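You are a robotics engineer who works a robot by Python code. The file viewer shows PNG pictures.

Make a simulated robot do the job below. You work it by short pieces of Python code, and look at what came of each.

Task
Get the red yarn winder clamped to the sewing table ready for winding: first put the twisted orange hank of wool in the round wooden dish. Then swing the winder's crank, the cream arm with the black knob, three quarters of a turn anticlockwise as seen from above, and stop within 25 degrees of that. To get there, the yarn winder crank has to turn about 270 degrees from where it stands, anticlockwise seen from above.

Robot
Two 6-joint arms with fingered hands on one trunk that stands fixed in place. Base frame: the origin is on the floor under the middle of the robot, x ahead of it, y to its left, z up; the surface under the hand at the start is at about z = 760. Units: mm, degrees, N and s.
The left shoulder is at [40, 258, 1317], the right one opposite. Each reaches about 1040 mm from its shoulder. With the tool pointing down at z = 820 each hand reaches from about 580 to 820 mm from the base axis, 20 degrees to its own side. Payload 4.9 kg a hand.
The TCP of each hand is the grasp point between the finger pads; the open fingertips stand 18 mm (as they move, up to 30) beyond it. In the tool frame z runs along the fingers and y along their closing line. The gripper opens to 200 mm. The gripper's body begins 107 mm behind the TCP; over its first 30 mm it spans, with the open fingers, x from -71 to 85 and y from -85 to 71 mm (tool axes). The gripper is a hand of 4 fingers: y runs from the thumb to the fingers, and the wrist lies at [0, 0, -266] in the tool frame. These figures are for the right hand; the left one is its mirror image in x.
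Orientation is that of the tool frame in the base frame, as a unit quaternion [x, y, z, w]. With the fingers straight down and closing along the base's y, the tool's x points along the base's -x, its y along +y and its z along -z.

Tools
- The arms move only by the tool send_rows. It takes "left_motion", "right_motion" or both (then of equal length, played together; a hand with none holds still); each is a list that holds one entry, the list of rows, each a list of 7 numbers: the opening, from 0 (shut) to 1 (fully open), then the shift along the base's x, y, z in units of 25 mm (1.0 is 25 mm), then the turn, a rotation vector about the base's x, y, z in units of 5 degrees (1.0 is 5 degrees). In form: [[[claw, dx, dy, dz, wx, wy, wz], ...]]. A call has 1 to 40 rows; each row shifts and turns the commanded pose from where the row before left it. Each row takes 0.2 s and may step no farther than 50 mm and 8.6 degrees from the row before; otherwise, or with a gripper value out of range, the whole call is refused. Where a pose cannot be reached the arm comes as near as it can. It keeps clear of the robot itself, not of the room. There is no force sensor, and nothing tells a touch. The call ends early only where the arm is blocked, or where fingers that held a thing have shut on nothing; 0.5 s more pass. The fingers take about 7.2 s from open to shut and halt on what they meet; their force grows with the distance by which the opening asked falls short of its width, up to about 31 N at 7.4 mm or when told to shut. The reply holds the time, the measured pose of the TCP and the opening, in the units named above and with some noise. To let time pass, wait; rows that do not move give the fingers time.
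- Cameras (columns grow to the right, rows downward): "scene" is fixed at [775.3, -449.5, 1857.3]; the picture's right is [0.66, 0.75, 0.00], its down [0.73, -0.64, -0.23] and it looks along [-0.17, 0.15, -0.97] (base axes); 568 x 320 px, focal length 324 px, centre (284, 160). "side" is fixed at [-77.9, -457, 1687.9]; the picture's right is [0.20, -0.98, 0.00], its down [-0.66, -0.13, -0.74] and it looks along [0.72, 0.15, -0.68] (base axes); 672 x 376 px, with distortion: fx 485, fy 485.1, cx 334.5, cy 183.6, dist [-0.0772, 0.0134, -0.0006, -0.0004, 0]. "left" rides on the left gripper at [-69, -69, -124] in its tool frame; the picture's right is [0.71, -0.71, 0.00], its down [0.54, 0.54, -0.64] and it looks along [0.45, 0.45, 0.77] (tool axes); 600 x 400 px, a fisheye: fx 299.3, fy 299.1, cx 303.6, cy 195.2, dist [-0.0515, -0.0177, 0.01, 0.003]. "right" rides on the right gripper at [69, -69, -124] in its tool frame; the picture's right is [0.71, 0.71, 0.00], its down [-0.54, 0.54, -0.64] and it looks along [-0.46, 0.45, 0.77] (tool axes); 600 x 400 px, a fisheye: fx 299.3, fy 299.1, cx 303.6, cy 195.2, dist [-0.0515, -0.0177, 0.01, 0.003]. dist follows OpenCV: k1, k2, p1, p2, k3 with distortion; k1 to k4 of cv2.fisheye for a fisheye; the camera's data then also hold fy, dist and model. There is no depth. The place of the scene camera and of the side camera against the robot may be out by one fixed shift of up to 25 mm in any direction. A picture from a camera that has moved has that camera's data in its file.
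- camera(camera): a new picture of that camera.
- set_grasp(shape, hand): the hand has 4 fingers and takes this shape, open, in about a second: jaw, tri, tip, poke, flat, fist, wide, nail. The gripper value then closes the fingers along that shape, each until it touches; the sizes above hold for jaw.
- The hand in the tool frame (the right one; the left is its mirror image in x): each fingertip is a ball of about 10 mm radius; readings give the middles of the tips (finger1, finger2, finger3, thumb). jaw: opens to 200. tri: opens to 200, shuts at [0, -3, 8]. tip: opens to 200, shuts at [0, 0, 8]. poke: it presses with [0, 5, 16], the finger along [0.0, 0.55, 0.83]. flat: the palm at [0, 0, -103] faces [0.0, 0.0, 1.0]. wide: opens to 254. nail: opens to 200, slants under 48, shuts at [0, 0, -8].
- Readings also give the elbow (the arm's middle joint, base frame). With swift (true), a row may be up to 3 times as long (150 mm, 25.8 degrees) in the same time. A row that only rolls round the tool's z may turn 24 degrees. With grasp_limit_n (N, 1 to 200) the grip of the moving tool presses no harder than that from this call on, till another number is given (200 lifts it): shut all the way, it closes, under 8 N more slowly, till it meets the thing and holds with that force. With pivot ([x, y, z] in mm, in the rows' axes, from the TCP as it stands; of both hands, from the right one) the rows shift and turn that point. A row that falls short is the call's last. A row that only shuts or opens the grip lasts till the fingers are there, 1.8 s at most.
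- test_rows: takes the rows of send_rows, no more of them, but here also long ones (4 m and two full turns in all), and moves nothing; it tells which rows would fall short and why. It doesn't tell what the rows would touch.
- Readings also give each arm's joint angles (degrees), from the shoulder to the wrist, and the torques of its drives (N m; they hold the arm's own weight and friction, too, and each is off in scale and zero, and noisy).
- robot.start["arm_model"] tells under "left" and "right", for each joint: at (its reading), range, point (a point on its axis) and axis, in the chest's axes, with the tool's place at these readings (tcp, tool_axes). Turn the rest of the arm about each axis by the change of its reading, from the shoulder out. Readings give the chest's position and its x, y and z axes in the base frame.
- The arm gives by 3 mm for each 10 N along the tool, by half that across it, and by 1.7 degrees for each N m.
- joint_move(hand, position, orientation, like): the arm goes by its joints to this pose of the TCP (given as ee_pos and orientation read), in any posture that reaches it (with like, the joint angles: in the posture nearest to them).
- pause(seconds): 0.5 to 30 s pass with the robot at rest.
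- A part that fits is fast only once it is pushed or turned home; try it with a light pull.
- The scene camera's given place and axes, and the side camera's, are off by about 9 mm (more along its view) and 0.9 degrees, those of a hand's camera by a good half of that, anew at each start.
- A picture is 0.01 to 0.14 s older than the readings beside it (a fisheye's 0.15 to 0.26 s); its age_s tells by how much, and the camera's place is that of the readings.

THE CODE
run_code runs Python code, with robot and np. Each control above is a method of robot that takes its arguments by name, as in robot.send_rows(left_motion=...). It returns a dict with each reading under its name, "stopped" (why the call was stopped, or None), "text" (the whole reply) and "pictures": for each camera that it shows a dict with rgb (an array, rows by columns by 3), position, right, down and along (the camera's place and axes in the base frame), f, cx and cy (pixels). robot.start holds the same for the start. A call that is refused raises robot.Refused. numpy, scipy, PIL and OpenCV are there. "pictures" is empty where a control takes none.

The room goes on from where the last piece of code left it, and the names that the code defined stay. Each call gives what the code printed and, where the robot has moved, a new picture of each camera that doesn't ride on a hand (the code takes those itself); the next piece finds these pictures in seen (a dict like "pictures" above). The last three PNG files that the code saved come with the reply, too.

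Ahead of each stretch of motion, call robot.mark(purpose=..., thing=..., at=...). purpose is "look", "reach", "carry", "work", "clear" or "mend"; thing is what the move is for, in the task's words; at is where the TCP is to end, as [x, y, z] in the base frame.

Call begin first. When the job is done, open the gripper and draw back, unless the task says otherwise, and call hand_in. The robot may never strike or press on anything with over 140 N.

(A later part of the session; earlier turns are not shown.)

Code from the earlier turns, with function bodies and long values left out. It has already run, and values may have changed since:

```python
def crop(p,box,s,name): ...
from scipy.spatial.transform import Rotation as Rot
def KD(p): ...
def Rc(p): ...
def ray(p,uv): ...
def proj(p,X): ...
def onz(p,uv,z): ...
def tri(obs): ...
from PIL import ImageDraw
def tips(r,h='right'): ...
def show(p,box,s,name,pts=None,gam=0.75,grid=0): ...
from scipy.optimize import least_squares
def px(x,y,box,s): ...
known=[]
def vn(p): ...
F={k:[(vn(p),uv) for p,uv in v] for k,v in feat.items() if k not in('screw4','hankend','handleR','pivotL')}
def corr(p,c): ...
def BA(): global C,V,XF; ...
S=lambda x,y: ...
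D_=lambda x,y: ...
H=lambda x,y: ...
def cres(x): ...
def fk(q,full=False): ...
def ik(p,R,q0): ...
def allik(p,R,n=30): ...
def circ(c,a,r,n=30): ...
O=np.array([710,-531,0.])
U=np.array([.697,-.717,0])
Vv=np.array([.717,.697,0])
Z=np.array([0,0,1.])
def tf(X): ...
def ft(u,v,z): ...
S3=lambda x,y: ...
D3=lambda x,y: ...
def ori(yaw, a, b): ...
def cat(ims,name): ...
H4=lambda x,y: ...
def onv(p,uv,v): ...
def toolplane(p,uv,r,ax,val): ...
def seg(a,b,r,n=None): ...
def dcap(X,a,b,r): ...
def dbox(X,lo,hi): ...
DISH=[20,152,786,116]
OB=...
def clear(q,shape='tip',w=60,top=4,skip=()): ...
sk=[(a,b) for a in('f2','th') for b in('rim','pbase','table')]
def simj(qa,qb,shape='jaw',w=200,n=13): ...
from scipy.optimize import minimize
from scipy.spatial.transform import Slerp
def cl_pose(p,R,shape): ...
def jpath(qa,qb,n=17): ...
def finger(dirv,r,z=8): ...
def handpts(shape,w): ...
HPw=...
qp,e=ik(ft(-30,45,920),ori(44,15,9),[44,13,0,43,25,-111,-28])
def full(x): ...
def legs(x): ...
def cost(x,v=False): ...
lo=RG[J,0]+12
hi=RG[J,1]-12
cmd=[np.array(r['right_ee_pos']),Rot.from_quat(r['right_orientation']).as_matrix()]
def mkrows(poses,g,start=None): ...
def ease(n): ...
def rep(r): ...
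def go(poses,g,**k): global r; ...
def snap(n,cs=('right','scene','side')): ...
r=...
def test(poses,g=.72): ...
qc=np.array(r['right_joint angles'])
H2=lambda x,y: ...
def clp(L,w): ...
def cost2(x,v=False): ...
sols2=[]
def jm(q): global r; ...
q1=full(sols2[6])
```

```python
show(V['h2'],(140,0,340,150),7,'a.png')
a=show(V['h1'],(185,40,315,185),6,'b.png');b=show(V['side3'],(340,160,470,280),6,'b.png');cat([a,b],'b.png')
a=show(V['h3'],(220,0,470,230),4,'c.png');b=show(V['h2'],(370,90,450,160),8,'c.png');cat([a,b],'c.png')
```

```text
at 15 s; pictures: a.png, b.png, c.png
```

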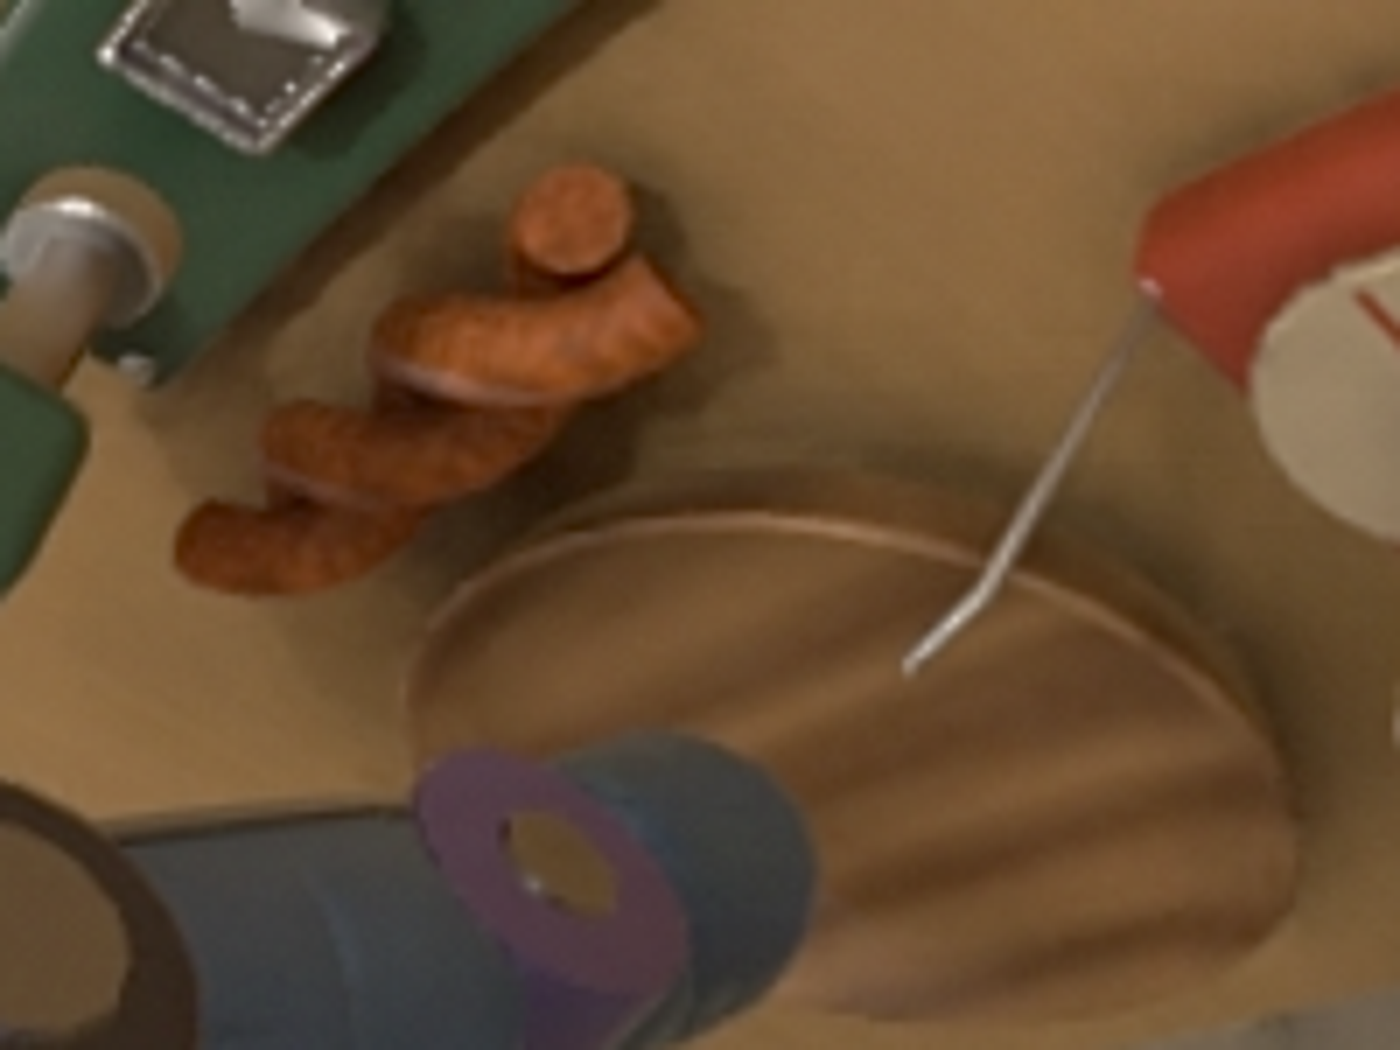

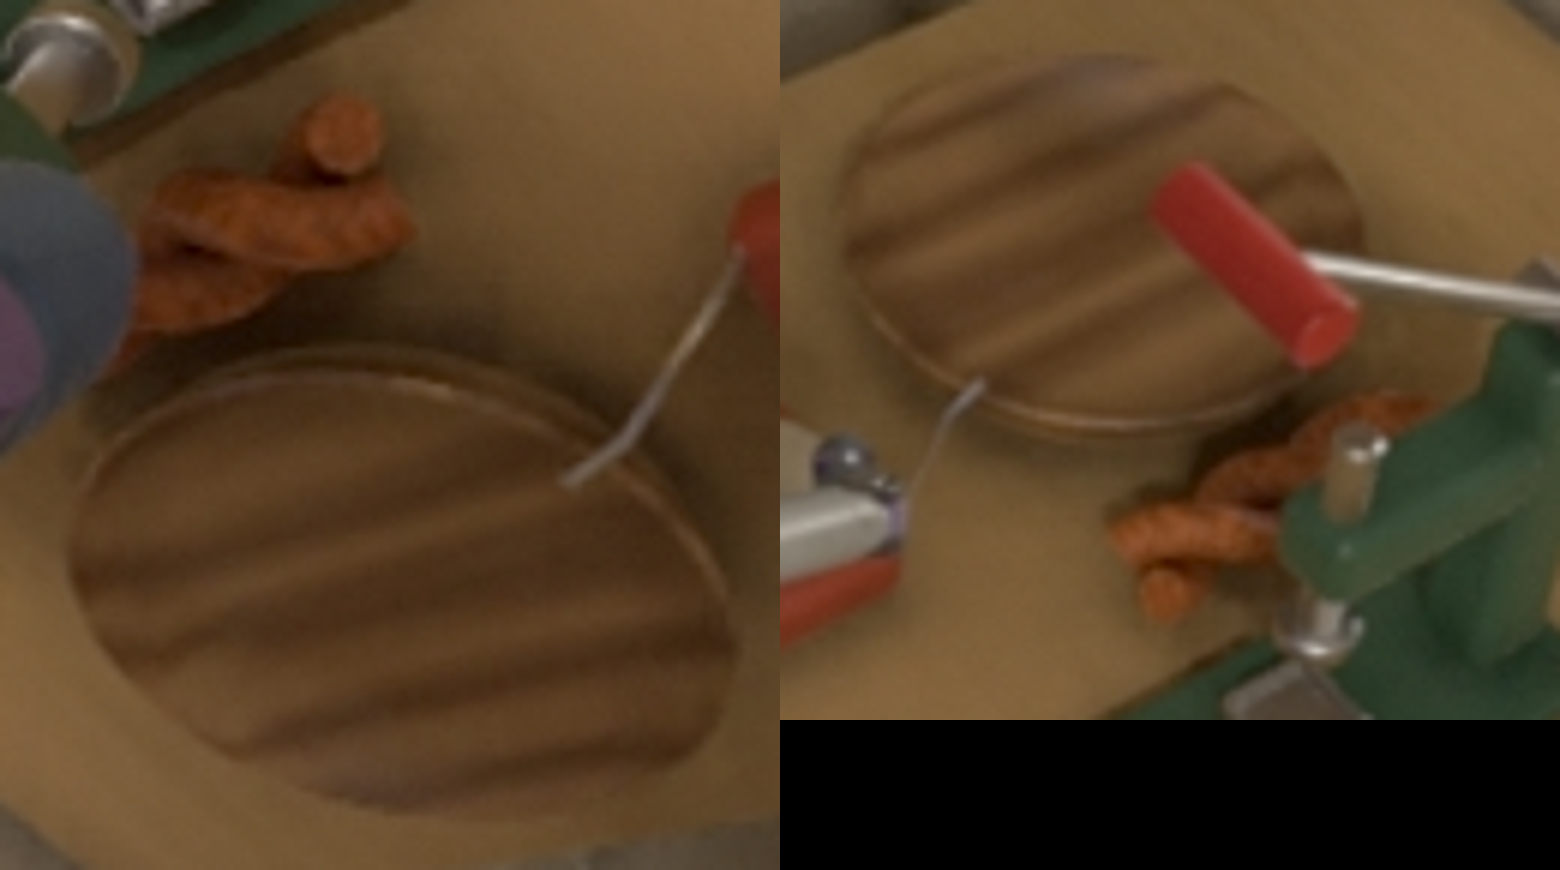

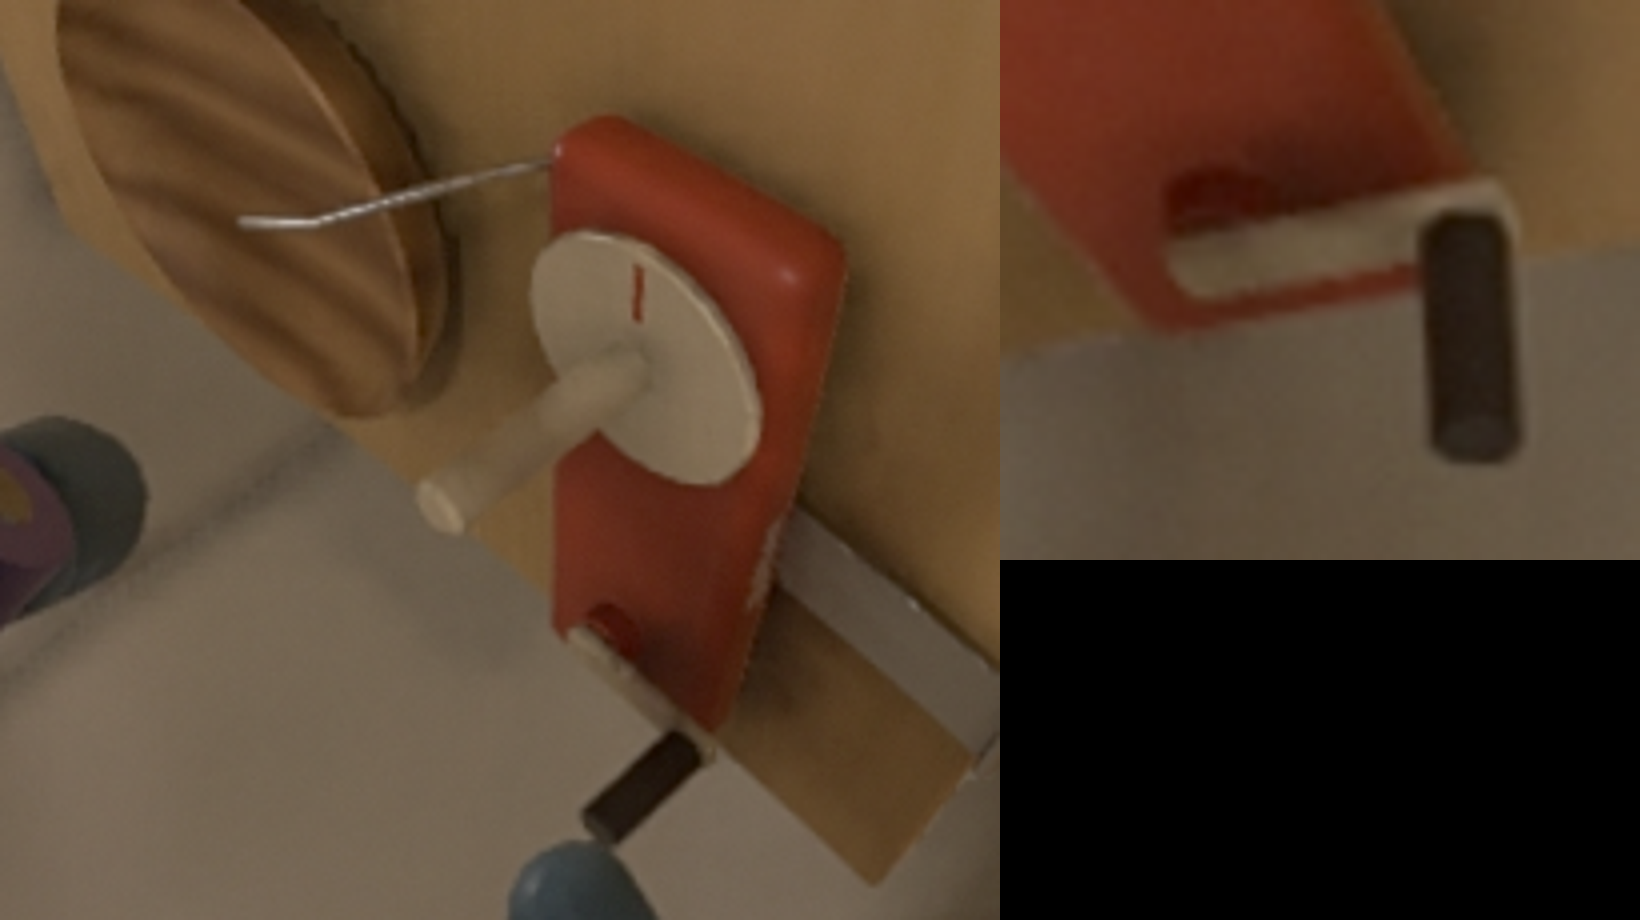

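```python
h2a=lambda x,y:('h2',px(x,y,(140,0),7));h1a=lambda x,y:('h1',px(x,y,(185,40),6));s3a=lambda x,y:('side3',px(x-780,y,(340,160),6))
h3a=lambda x,y:('h3',px(x,y,(220,0),4));h2c=lambda x,y:('h2',px(x-1000,y,(370,90),8));hh=lambda n,x,y:('h%d'%n,px(x,y,(0,0),2));sc=lambda x,y:('scene0',px(x,y,(190,170),10))
F['guide']+=[h2a(908,667),h1a(568,483),h3a(240,221)]
F['knobtop']+=[h2c(1477,441),h3a(600,826),hh(1,792,348)]
F['spindletop']+=[h3a(440,507),hh(2,695,210),hh(1,682,269)]
F['tablecorner']+=[h3a(875,886),hh(2,962,231),hh(1,872,310)]
F['ramtop']+=[hh(2,222,222),s3a(1362,443)]
F['screw2']+=[hh(1,524,48)]
F['handleL']+=[s3a(1327,337)]
F['hankA']=[h2a(574,217),h1a(343,135),s3a(1163,597),('h0',px(558,428,(160,70),4))]
F['markin']=[h3a(638,322),hh(2,688,103),hh(1,676,187),('h0',px(459,366,(330,160),8)),('side0',px(684,658,(270,180),10)),sc(978,37)]
F['screw4']=[h2a(137,368),sc(456,720)]
F.pop('axis')
BA()
W_=lambda o:(V[o[0]],o[1])
rim=[h2a(*q) for q in[(407,690),(430,620),(510,555),(620,523),(740,515),(870,528),(1020,572),(1130,628),(1240,735),(1296,850),(1250,950),(1100,1012),(950,1024)]]+\
[h1a(*q) for q in[(68,560),(95,460),(200,388),(320,370),(450,388),(560,430),(690,530),(738,660),(700,755),(500,818),(350,800),(150,690)]]+\
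[h3a(*q) for q in[(58,40),(100,180),(230,345),(360,417),(412,365),(405,260),(345,125),(275,10)]]+\
[s3a(*q) for q in[(845,230),(880,320),(1000,405),(1100,424),(1230,410),(1362,250),(1300,135),(1100,55),(900,105)]]+\
[sc(*q) for q in[(752,700),(775,570),(850,460),(930,400),(775,830),(850,950)]]+[('scene0',S(*q)[1]) for q in [(850,543),(930,640),(953,730),(920,850),(730,960)]]
s=least_squares(lambda x:[np.linalg.norm(tf(onz(*W_(o),x[2]))[:2]-x[:2])-x[3] for o in rim],[20,152,786,116]);print('dish',s.x,s.fun.round(1));DISH[:]=s.x
print({k:tf(v).round(1).tolist() for k,v in XF.items()})
def helix(x,n=60):
    t=np.linspace(0,1,n);c=np.outer(1-t,[x[0],x[1],x[4]])+np.outer(t,[x[2],x[3],x[4]]);out=[]
    for k in(0,1):
        ph=np.radians(x[6]+x[7]*t+180*k);out.append(c+np.c_[0*t,x[5]*np.cos(ph),x[9]*np.sin(ph)])
    return np.vstack(out)
FT=lambda X:O+np.array(X)@np.array([U,Vv,Z])
hx=np.array([-77,0,77,0,779,13,10,540,10.5,13])
def showh(v,box,s,hx):
    im=show(V[v],box,s,'t.png');d=ImageDraw.Draw(im);X=FT(helix(hx,22));uv=proj(V[v],X)
    for (u,w),Xi in zip(uv,X):
        rr=hx[8]*V[v]['f']/np.linalg.norm(Xi-V[v]['position'])*s;x=(u+.5-box[0])*s;y=(w+.5-box[1])*s;d.ellipse([x-rr,y-rr,x+rr,y+rr],outline=(0,255,0))
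    return im
cat([showh('h2',(155,10,250,100),7,hx),showh('scene0',(238,198,275,265),10,hx),showh('side3',(385,210,460,275),7,hx)],'a.png')
```

```text
scene0 [ 520.42 -442.15 1028.41] [-0.55  0.5 ]
scene0 [ 572.85 -586.59 1027.65] [ 0.41 -0.46]
scene0 [ 427.8  -639.61 1028.09] [ 0.51 -0.08]
scene0 [456.7 258.2 731.9] [-0.32 -0.67]
scene0 [347.3 148.1 731.8] [ 0.43 -0.76]
scene0 [237.1 257.7 731.3] [ 0.08 -0.28]
side0 [ 375.56 -493.38 1027.75] [-0.33 -0.52]
side0 [ 520.42 -442.15 1028.41] [0.88 1.04]
side0 [456.7 258.2 731.9] [-0.04  0.16]
h0 [ 375.56 -493.38 1027.75] [0.29 1.14]
h0 [ 520.42 -442.15 1028.41] [-0.73 -1.69]
h0 [ 572.85 -586.59 1027.65] [ 1.38 -1.73]
h0 [ 427.8  -639.61 1028.09] [-0.8   1.11]
h0 [456.7 258.2 731.9] [-1.34 -0.39]
h0 [347.3 148.1 731.8] [-0.84  0.67]
scene0 [ 0.  0. 15.] [-0.03  0.69]
knobtop [ 722.6 -184.5  851. ] [[-0.1, 0.4], [0.2, 0.1], [0.1, 0.9], [0.6, -0.7], [0.2, 0.9], [-0.6, -0.1]]
spindletop [ 656.9 -318.   866.1] [[0.0, 0.4], [-0.1, 0.5], [0.5, 0.7], [-0.1, 0.4], [0.4, 0.0], [-1.1, -0.5]]
disc [ 656.7 -318.2  788.4] [[-0.0, 0.1], [0.0, 0.1], [0.1, 0.3]]
screw1 [ 524.3 -519.6  778. ] [[-0.1, -0.0], [-0.1, 0.2], [-0.1, 0.4]]
screw2 [ 573.5 -471.3  776.1] [[0.2, -0.0], [-0.1, -0.0], [0.3, -0.3], [-0.6, 0.1]]
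handleL [ 520.7 -517.7 1072.2] [[0.1, -0.4], [-0.1, -0.3], [0.1, -0.4]]
tablecorner [732.5 -66.  753.5] [[-0.0, 0.2], [0.1, -0.5], [0.7, 0.7], [-0.1, 0.2], [0.5, -1.0], [-0.2, -0.8]]
clampc [ 598.4 -186.7  763.4] [[-0.7, 0.8], [-0.6, 0.1], [0.1, 0.6]]
ramtop [ 592.5 -541.1  947.8] [[-0.2, -0.0], [-0.4, 0.2], [-0.0, -0.3], [-0.4, -0.1]]
guide [ 670.9 -405.8  860.5] [[-0.0, -0.4], [0.5, 0.1], [0.3, -0.3], [-1.0, -0.8], [-0.0, 0.2]]
hankA [ 647.  -486.5  780.7] [[0.5, 0.0], [-0.5, -1.1], [0.3, -0.2], [0.5, 0.6]]
markin [ 644.5 -329.7  793.8] [[-0.2, -0.3], [0.4, -0.0], [-0.3, -0.3], [0.4, 0.6], [0.1, 0.2], [0.2, -0.0]]
screw4 [ 696.2 -599.4  778.5] [[0.3, 0.1], [-0.2, 0.0]]
{'scene': array([-11.69,  11.36,  14.36,   1.03,  -0.25,  -0.37]), 'side': array([14.57, -4.53,  1.18,  1.15,  0.2 ,  0.26]), 'right': array([-2.31, -0.49, -0.81, -0.16, -0.24, -0.27])} [array([ -1.89, -13.88, -16.6 ]), array([  6.76, -13.5 ,   2.55])]
dish [ 19.89 151.32 792.22 114.12] [ 0.7  1.8  1.9  0.6 -0.3 -0.5 -1.1 -1.6 -4.6 -2.4 -2.2 -3.4 -1.3 -1.
 -1.1 -0.8 -0.9 -1.1 -0.7  1.   1.7  4.8  1.1 -0.3 -4.5  2.   8.3 -1.5
 -2.1 -1.7  0.4  1.3 11.7 -0.7 -0.4  0.4 -1.2 -1.2 -3.  -3.8 -0.9  2.9
  0.3  1.6 -0.2 -1.8 -1.2 -3.7  0.6  0.8  2.8  2.   2.6]
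{'knobtop': [-239.7, 250.6, 851.0], 'spindletop': [-189.7, 110.4, 866.1], 'disc': [-189.7, 110.1, 788.4], 'screw1': [-137.6, -125.2, 778.0], 'screw2': [-137.9, -56.3, 776.1], 'handleL': [-141.4, -126.5, 1072.2], 'tablecorner': [-317.7, 340.3, 753.5], 'clampc': [-324.6, 159.9, 763.4], 'ramtop': [-74.7, -91.2, 947.8], 'guide': [-117.0, 59.2, 860.5], 'hankA': [-75.8, -14.2, 780.7], 'markin': [-190.0, 93.3, 793.8], 'screw4': [39.5, -57.6, 778.5]}
at 15 s; pictures: t.png, a.png
```

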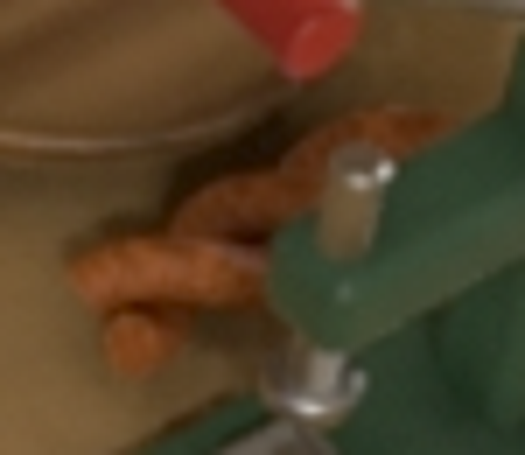

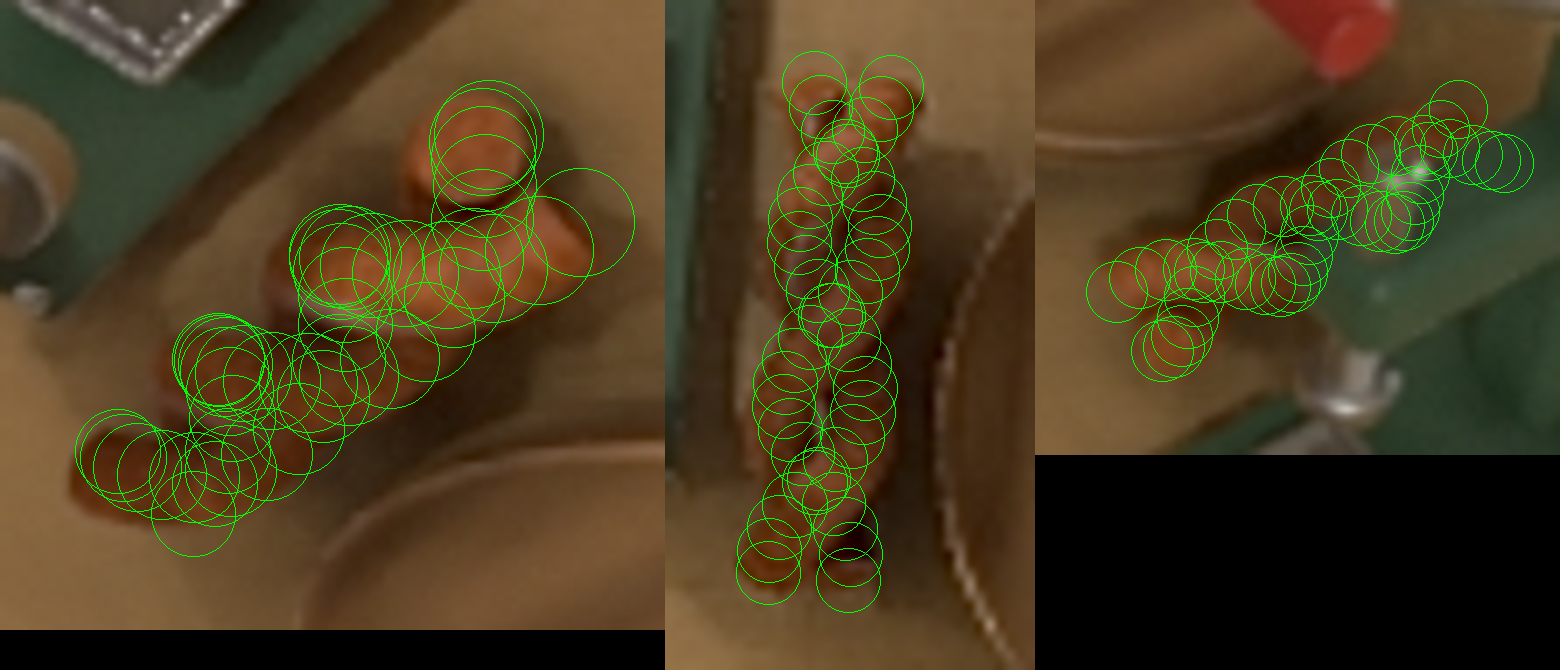

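```python
def finger(dirv,r,z=8):
    d=np.array(dirv,float);rs=[10,35,50,82,110,146]
    j2=d*np.interp(r,rs,[62,75,81.5,91,90,96])+Z*np.interp(r,rs,[-49,-51,-54,-62,-61,-66])
    j3=d*np.interp(r,rs,[30,49,61,85,103.5,124])+Z*np.interp(r,rs,[-19,-20,-21,-23,-24.5,-37])
    return np.vstack([seg(d*56+[0,0,-109],j2,12),seg(j2,j3,11),seg(j3,d*r+[0,0,z],10)])
DISH[:]=[20,151.5,791,115]
OB['guide']=lambda X:np.minimum(dcap(X,(-154,60,787),(-131,60,849),2.5),dcap(X,(-131,60,849),(-117,59.5,860),2.5))
OB['table']=lambda X:X[:,2]-759
def gpose(u0,yaw,a,b,h=3,dv=0):
    R=ori(yaw,a,b);return ft(u0,-1+dv,782+h)-R[:,2]*7.6,R
q0=[44,13,0,43,25,-111,-28]
for u0 in(-40,-45,-50):
    out=[]
    for yaw in(44,49,54,59,64):
        for a in(8,10,12,14):
            for b in(8,10,12,14):
                p,R=gpose(u0,yaw,a,b,4,-1);q,e=ik(p,R,q0);c=clear(q,'tip',55,top=12)
                sc_=min((d*3 if (k,o) in sk else d) for d,k,o in c);out.append((round(sc_,1),u0,yaw,a,b,c[:5]))
    for o in sorted(out)[::-1][:4]: print(o)
    for yaw in(44,54): print('  ',sorted([o for o in out if o[2]==yaw])[-1])
```

```text
(8.0, -40, 59, 14, 12, [(3.3, 'f2', 'rim'), (6.0, 'f2', 'table'), (8.0, 'cam', 'arm'), (8.2, 'th', 'arm'), (10.6, 'palm', 'guide')])
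(7.5, -40, 59, 14, 14, [(3.5, 'f2', 'rim'), (5.7, 'f2', 'table'), (7.5, 'palm', 'guide'), (8.2, 'th', 'arm'), (10.4, 'cam', 'arm')])
(6.9, -40, 59, 12, 14, [(4.9, 'f2', 'rim'), (6.9, 'f2', 'table'), (6.9, 'th', 'arm'), (7.8, 'cam', 'arm'), (9.7, 'palm', 'guide')])
(6.0, -40, 59, 14, 10, [(3.1, 'f2', 'rim'), (6.0, 'cam', 'arm'), (6.3, 'f2', 'table'), (8.3, 'th', 'arm'), (12.4, 'th', 'pbase')])
   (1.5, -40, 44, 8, 12, [(0.5, 'f2', 'rim'), (2.7, 'th', 'arm'), (5.4, 'f1', 'table'), (6.0, 'fore', 'handle'), (6.8, 'th', 'pbase')])
   (6.0, -40, 54, 12, 14, [(2.7, 'f2', 'rim'), (6.0, 'th', 'arm'), (6.7, 'f1', 'table'), (7.5, 'f2', 'table'), (9.9, 'palm', 'guide')])
(8.3, -45, 59, 14, 10, [(5.7, 'f2', 'rim'), (6.3, 'f2', 'table'), (8.3, 'th', 'arm'), (9.6, 'cam', 'arm'), (12.4, 'th', 'pbase')])
(8.2, -45, 59, 14, 12, [(6.0, 'f2', 'rim'), (6.0, 'f2', 'table'), (8.2, 'th', 'arm'), (9.7, 'palm', 'guide'), (11.9, 'cam', 'arm')])
(7.7, -45, 59, 14, 8, [(5.4, 'f2', 'rim'), (6.6, 'f2', 'table'), (7.7, 'cam', 'arm'), (8.4, 'th', 'arm'), (12.1, 'th', 'pbase')])
(7.5, -45, 59, 14, 14, [(5.7, 'f2', 'table'), (6.3, 'f2', 'rim'), (7.5, 'palm', 'guide'), (8.2, 'th', 'arm'), (11.3, 'f1', 'table')])
   (4.2, -45, 44, 10, 12, [(1.8, 'f2', 'rim'), (4.2, 'th', 'arm'), (5.6, 'f1', 'table'), (5.9, 'th', 'ram'), (8.1, 'th', 'pbase')])
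   (7.5, -45, 54, 14, 14, [(3.6, 'f2', 'rim'), (6.2, 'f2', 'table'), (7.5, 'th', 'arm'), (7.6, 'palm', 'guide'), (7.8, 'f1', 'table')])
(8.9, -50, 64, 14, 12, [(5.6, 'f2', 'table'), (8.9, 'cam', 'arm'), (9.6, 'th', 'arm'), (9.9, 'palm', 'guide'), (11.9, 'f2', 'rim')])
(8.4, -50, 59, 14, 8, [(6.6, 'f2', 'table'), (8.1, 'f2', 'rim'), (8.4, 'th', 'arm'), (11.1, 'cam', 'arm'), (12.1, 'th', 'pbase')])
(8.3, -50, 64, 14, 14, [(5.2, 'f2', 'table'), (8.3, 'palm', 'guide'), (9.5, 'th', 'arm'), (11.6, 'cam', 'arm'), (12.3, 'f2', 'rim')])
(8.3, -50, 59, 14, 10, [(6.3, 'f2', 'table'), (8.3, 'th', 'arm'), (8.5, 'f2', 'rim'), (12.0, 'palm', 'guide'), (12.4, 'th', 'pbase')])
   (6.2, -50, 44, 14, 12, [(2.1, 'f2', 'rim'), (6.2, 'f1', 'table'), (7.3, 'th', 'arm'), (7.6, 'f2', 'table'), (7.9, 'th', 'ram')])
   (7.5, -50, 54, 14, 14, [(6.2, 'f2', 'table'), (6.4, 'f2', 'rim'), (7.5, 'th', 'arm'), (7.8, 'f1', 'table'), (8.1, 'palm', 'guide')])
at 15 s; pictures: none, as the robot has not moved
```

```python
def follow(poses,w,shape='tip',q=None,top=3,every=1,skip=()):
    q=np.array(r['right_joint angles']) if q is None else q;m=1e9;w=np.broadcast_to(w,len(poses))
    for i,(p,R) in enumerate(poses):
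        q,e=ik(p,R,q);c=clear(q,shape,w[i],top=top,skip=skip);m=min(m,c[0][0],1e9 if e<.5 else -1)
        if i%every==0 or i==len(poses)-1: print(tf(p).round(0),q.round(0),round(e,1),c)
    return m,q
def bez(pts,Ra,Rb,n,rs=None):
    sl=Slerp([0,1],Rot.from_matrix([Ra,Rb]));out=[]
    for t in ease(n):
        P_=np.array(pts,float)
        while len(P_)>1:P_=P_[:-1]*(1-t)+P_[1:]*t
        out.append((P_[0],sl(min(1,rs(t) if rs else t)).as_matrix()))
    return out
pg,Rg=gpose(-46,55,15,10,4,-1)
pre=pg+110*Z+40*Vv+8*U
path=bez([cmd[0],ft(-200,110,975),ft(-60,75,965),pre],cmd[1],Rg,15)
m,_=follow(path,80);t=test(path);print(m,t)
if m>15 and t.startswith('every'):
    robot.mark(purpose='reach',thing='twisted orange hank of wool',at=pg.round().tolist())
    go(path,.28);snap(4);show(V['h4'],(0,0,600,400),2,'a.png',np.array(list(XF.values())))
```

```text
[-260.   31.  951.] [-15.  -2.   0. 132.   3. -75. -72.] 0.0 [(76.1, 'f1', 'table'), (103.6, 'th', 'handle'), (104.2, 'f2', 'spindle')]
[-249.   42.  954.] [-10.  -4.   0. 130.   4. -81. -70.] 0.0 [(83.3, 'f1', 'table'), (93.3, 'th', 'handle'), (93.8, 'f2', 'spindle')]
[-233.   53.  957.] [ -4.  -4.   0. 127.   5. -89. -66.] 0.0 [(82.1, 'th', 'handle'), (83.1, 'f2', 'spindle'), (91.4, 'f1', 'table')]
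[-215.   63.  960.] [  2.  -3.   0. 122.   8. -96. -61.] 0.0 [(70.9, 'th', 'handle'), (73.3, 'f2', 'spindle'), (96.3, 'th', 'lever')]
[-194.   70.  962.] [   8.   -2.    0.  117.   11. -104.  -55.] 0.0 [(61.0, 'th', 'handle'), (66.2, 'f2', 'spindle'), (89.5, 'palm', 'handle')]
[-171.   75.  962.] [  14.    1.    0.  112.   16. -111.  -48.] 0.0 [(54.3, 'th', 'handle'), (63.4, 'f2', 'spindle'), (76.8, 'palm', 'handle')]
[-148.   77.  960.] [  20.    3.    0.  105.   21. -117.  -42.] 0.0 [(52.0, 'th', 'handle'), (65.7, 'f2', 'spindle'), (66.4, 'palm', 'handle')]
[-125.   76.  957.] [  25.    5.    0.   98.   26. -122.  -37.] 0.0 [(53.1, 'th', 'handle'), (54.3, 'cam', 'handle'), (59.6, 'palm', 'handle')]
[-103.   73.  952.] [  30.    7.    0.   91.   30. -126.  -32.] 0.0 [(38.5, 'cam', 'handle'), (57.1, 'palm', 'handle'), (57.8, 'th', 'handle')]
[-84.  68. 945.] [  34.    9.    0.   84.   33. -128.  -29.] 0.0 [(27.3, 'cam', 'handle'), (57.2, 'palm', 'handle'), (62.0, 'cam', 'lever')]
[-68.  62. 937.] [  38.   10.    0.   76.   35. -130.  -26.] 0.0 [(21.7, 'cam', 'handle'), (58.9, 'cam', 'lever'), (60.3, 'palm', 'handle')]
[-56.  55. 928.] [  41.   11.    0.   69.   36. -131.  -24.] 0.0 [(21.3, 'cam', 'handle'), (58.3, 'cam', 'lever'), (63.1, 'th', 'lever')]
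[-48.  49. 919.] [  45.   12.    0.   63.   37. -131.  -22.] 0.0 [(24.1, 'cam', 'handle'), (58.0, 'cam', 'lever'), (58.3, 'th', 'column')]
[-42.  44. 910.] [  47.   12.    0.   57.   37. -130.  -22.] 0.0 [(28.2, 'cam', 'handle'), (49.9, 'th', 'column'), (55.1, 'th', 'lever')]
[-39.  40. 903.] [  49.   12.    0.   53.   37. -130.  -21.] 0.0 [(32.0, 'cam', 'handle'), (44.4, 'th', 'column'), (51.6, 'th', 'arm')]
21.3 every row is in reach
t 18.5 stopped None pos [711.4, -476.7, 904.1] [-37.96  38.85 904.1 ] w 56.7 q [49.4, 12.4, 0.0, 52.3, 36.7, -129.7, -21.0] tq [22.06, 7.13, -0.52, 16.55, -0.74, -0.46, -0.13] tips [[146.2, 0.0, -13.6], [-0.4, 37.1, 7.1], [-145.9, 0.7, -13.6], [-0.4, -37.8, 7.8]]
err [ 0.14 -1.7   0.86] [-0.18  0.2  -0.04]
at 19 s; pictures: scene, side, a.png
```

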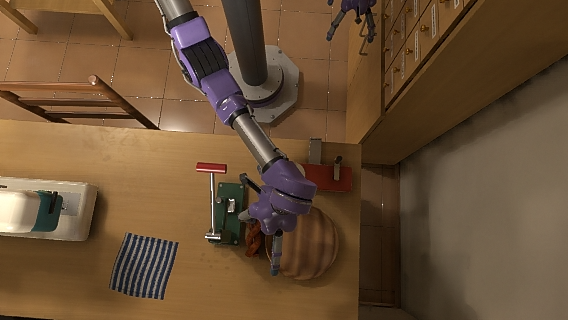

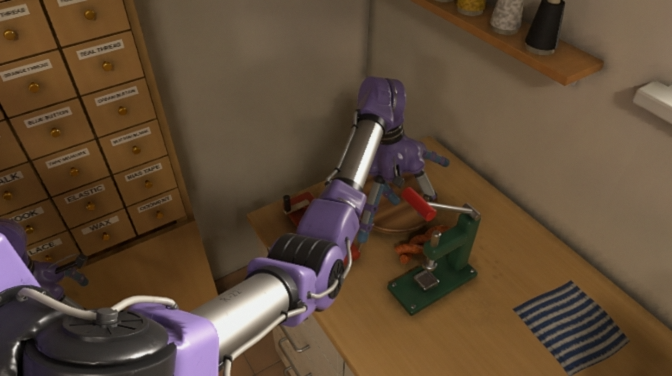

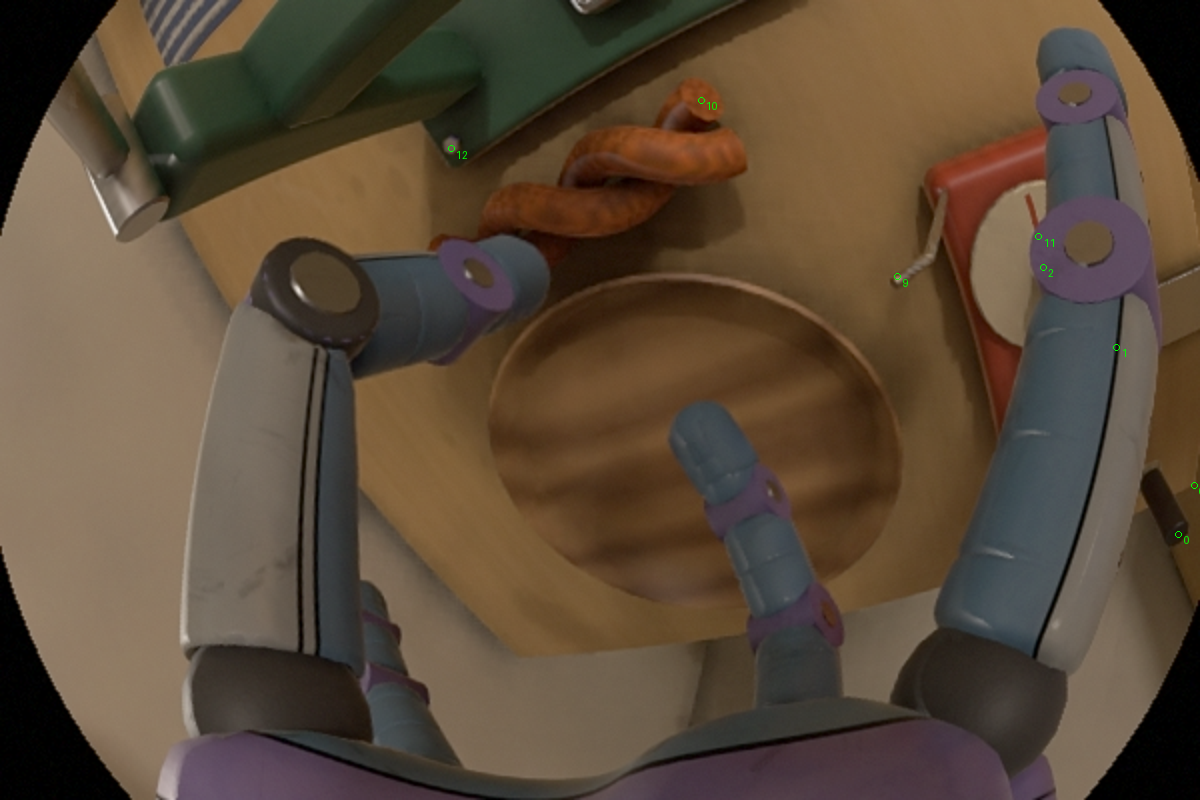

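```python
F['guide']+=[hh(4,897,281)];F['screw4']+=[hh(4,451,145)];F['hankA']+=[hh(4,700,100)];F['knobtop']+=[hh(4,1177,533)]
for X,uv in zip(tips(r)[[1,3]],[(700,432),(513,272)]): known.append(('h4',X,px(*uv,(0,0),2)))
import io,contextlib
with contextlib.redirect_stdout(io.StringIO()) as f: BA()
print(f.getvalue()[-2300:]);print({k:tf(v).round(1).tolist() for k,v in XF.items()})
hx=np.array([-76,-1,77,-1,782,13,5,540,10.5,13])
tp=pg+np.array([[0,37.5,7.6],[0,-37.5,7.6],[146,0,-13.6]])@Rg.T;print(tf(tp))
pp=np.vstack([circ(ft(*DISH[:3]),Z,DISH[3],60),tp,FT(seg((-94,-72,920),(0,-72,920),0)[:,:3]),FT(seg((-94,-72,880),(0,-72,880),0)[:,:3]),FT(seg((42,-70,775),(42,-70,955),0)[:,:3])])
show(V['h4'],(0,0,480,320),3,'a.png',pp)
showh('h4',(200,20,400,170),7,hx).save('b.png')
for q in [(325,283),(477,272)]: print(toolplane(*W_(hh(4,*q)),r,0,11))
show(V['scene4'],(190,150,350,290),7,'c.png',np.vstack([tips(r),tp]))
```

```text
scene0 [ 520.42 -442.15 1028.41] [-0.5   0.46]
scene0 [ 572.85 -586.59 1027.65] [ 0.47 -0.48]
scene0 [ 427.8  -639.61 1028.09] [ 0.56 -0.08]
scene0 [456.7 258.2 731.9] [-0.32 -0.7 ]
scene0 [347.3 148.1 731.8] [ 0.43 -0.76]
scene0 [237.1 257.7 731.3] [ 0.05 -0.26]
side0 [ 375.56 -493.38 1027.75] [-0.41 -0.47]
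side0 [ 520.42 -442.15 1028.41] [0.83 1.23]
side0 [456.7 258.2 731.9] [-0.04  0.13]
h0 [ 375.56 -493.38 1027.75] [0.82 0.78]
h0 [ 520.42 -442.15 1028.41] [-0.24 -2.4 ]
h0 [ 572.85 -586.59 1027.65] [ 1.99 -2.39]
h0 [ 427.8  -639.61 1028.09] [0.58 0.08]
h0 [456.7 258.2 731.9] [-1.53 -0.45]
h0 [347.3 148.1 731.8] [-1.03  0.63]
scene0 [ 0.  0. 15.] [-0.01  0.79]
h4 [ 731.63 -449.97  886.69] [-0.96  0.18]
h4 [ 690.42 -508.9   907.63] [-3.46  3.14]
knobtop [ 722.9 -184.5  851. ] [[0.0, 0.4], [0.2, 0.2], [-0.0, 0.7], [0.5, -0.8], [0.2, 0.5], [-0.7, -0.3], [0.5, 0.4]]
spindletop [ 656.9 -318.1  866.7] [[0.0, 0.4], [-0.1, 0.5], [0.6, 0.7], [-0.2, 0.2], [0.6, 0.1], [-1.1, -0.5]]
disc [ 656.6 -318.5  789.2] [[-0.0, 0.1], [0.0, 0.1], [0.1, 0.3]]
screw1 [ 524.3 -519.9  778.7] [[-0.2, 0.0], [-0.1, 0.1], [-0.1, 0.3]]
screw2 [ 573.5 -471.6  776.9] [[0.2, 0.0], [-0.1, -0.0], [0.3, -0.4], [-0.6, 0.1]]
handleL [ 521.1 -518.1 1072.7] [[0.1, -0.3], [0.0, -0.4], [0.2, -0.5]]
tablecorner [732.4 -66.2 754. ] [[0.0, 0.2], [0.1, -0.4], [0.7, 0.7], [-0.2, 0.1], [0.5, -1.0], [-0.2, -0.8]]
clampc [ 598.4 -187.   763.9] [[-0.7, 0.8], [-0.6, 0.1], [0.1, 0.6]]
ramtop [ 592.6 -541.3  948.5] [[-0.2, 0.0], [-0.4, 0.2], [-0.0, -0.2], [-0.4, -0.1]]
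guide [ 672.7 -405.8  860.1] [[-0.0, -0.7], [0.1, 0.4], [0.8, -0.0], [-1.0, -0.5], [0.3, 0.2], [-0.2, -0.5]]
hankA [ 647.3 -487.2  781.1] [[0.4, 0.1], [-0.7, -1.1], [0.4, -0.1], [0.2, 0.5], [0.4, 0.0]]
markin [ 644.5 -329.9  794.3] [[-0.3, -0.5], [0.5, 0.0], [-0.2, -0.3], [0.4, 0.5], [0.1, 0.2], [0.2, -0.0]]
screw4 [ 695.  -599.6  779.6] [[0.0, -0.2], [-0.4, -0.2], [0.1, 0.5]]
{'scene': array([-11.68,  12.01,  14.5 ,   1.  ,  -0.24,  -0.4 ]), 'side': array([13.58, -4.29, -0.26,  1.11,  0.15,  0.31]), 'right': array([-3.04,  0.04, -1.03, -0.17, -0.3 , -0.26])} [array([ -1.43, -14.27, -16.89]), array([  5.36, -12.77,   3.35])]

{'knobtop': [-239.4, 250.7, 851.0], 'spindletop': [-189.6, 110.3, 866.7], 'disc': [-189.5, 109.8, 789.2], 'screw1': [-137.4, -125.4, 778.7], 'screw2': [-137.7, -56.5, 776.9], 'handleL': [-140.9, -126.4, 1072.7], 'tablecorner': [-317.7, 340.0, 754.0], 'clampc': [-324.5, 159.7, 763.9], 'ramtop': [-74.4, -91.4, 948.5], 'guide': [-115.7, 60.5, 860.1], 'hankA': [-75.1, -14.4, 781.1], 'markin': [-189.9, 93.2, 794.3], 'screw4': [38.7, -58.5, 779.6]}
[[ -52.74   33.32  775.35]
 [ -39.25  -37.32  796.65]
 [-191.06  -28.55  789.8 ]]
[ 11.   -73.24 -50.88]
[ 11.   -50.02 -19.55]
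at 19 s; pictures: t.png, b.png, c.png
```

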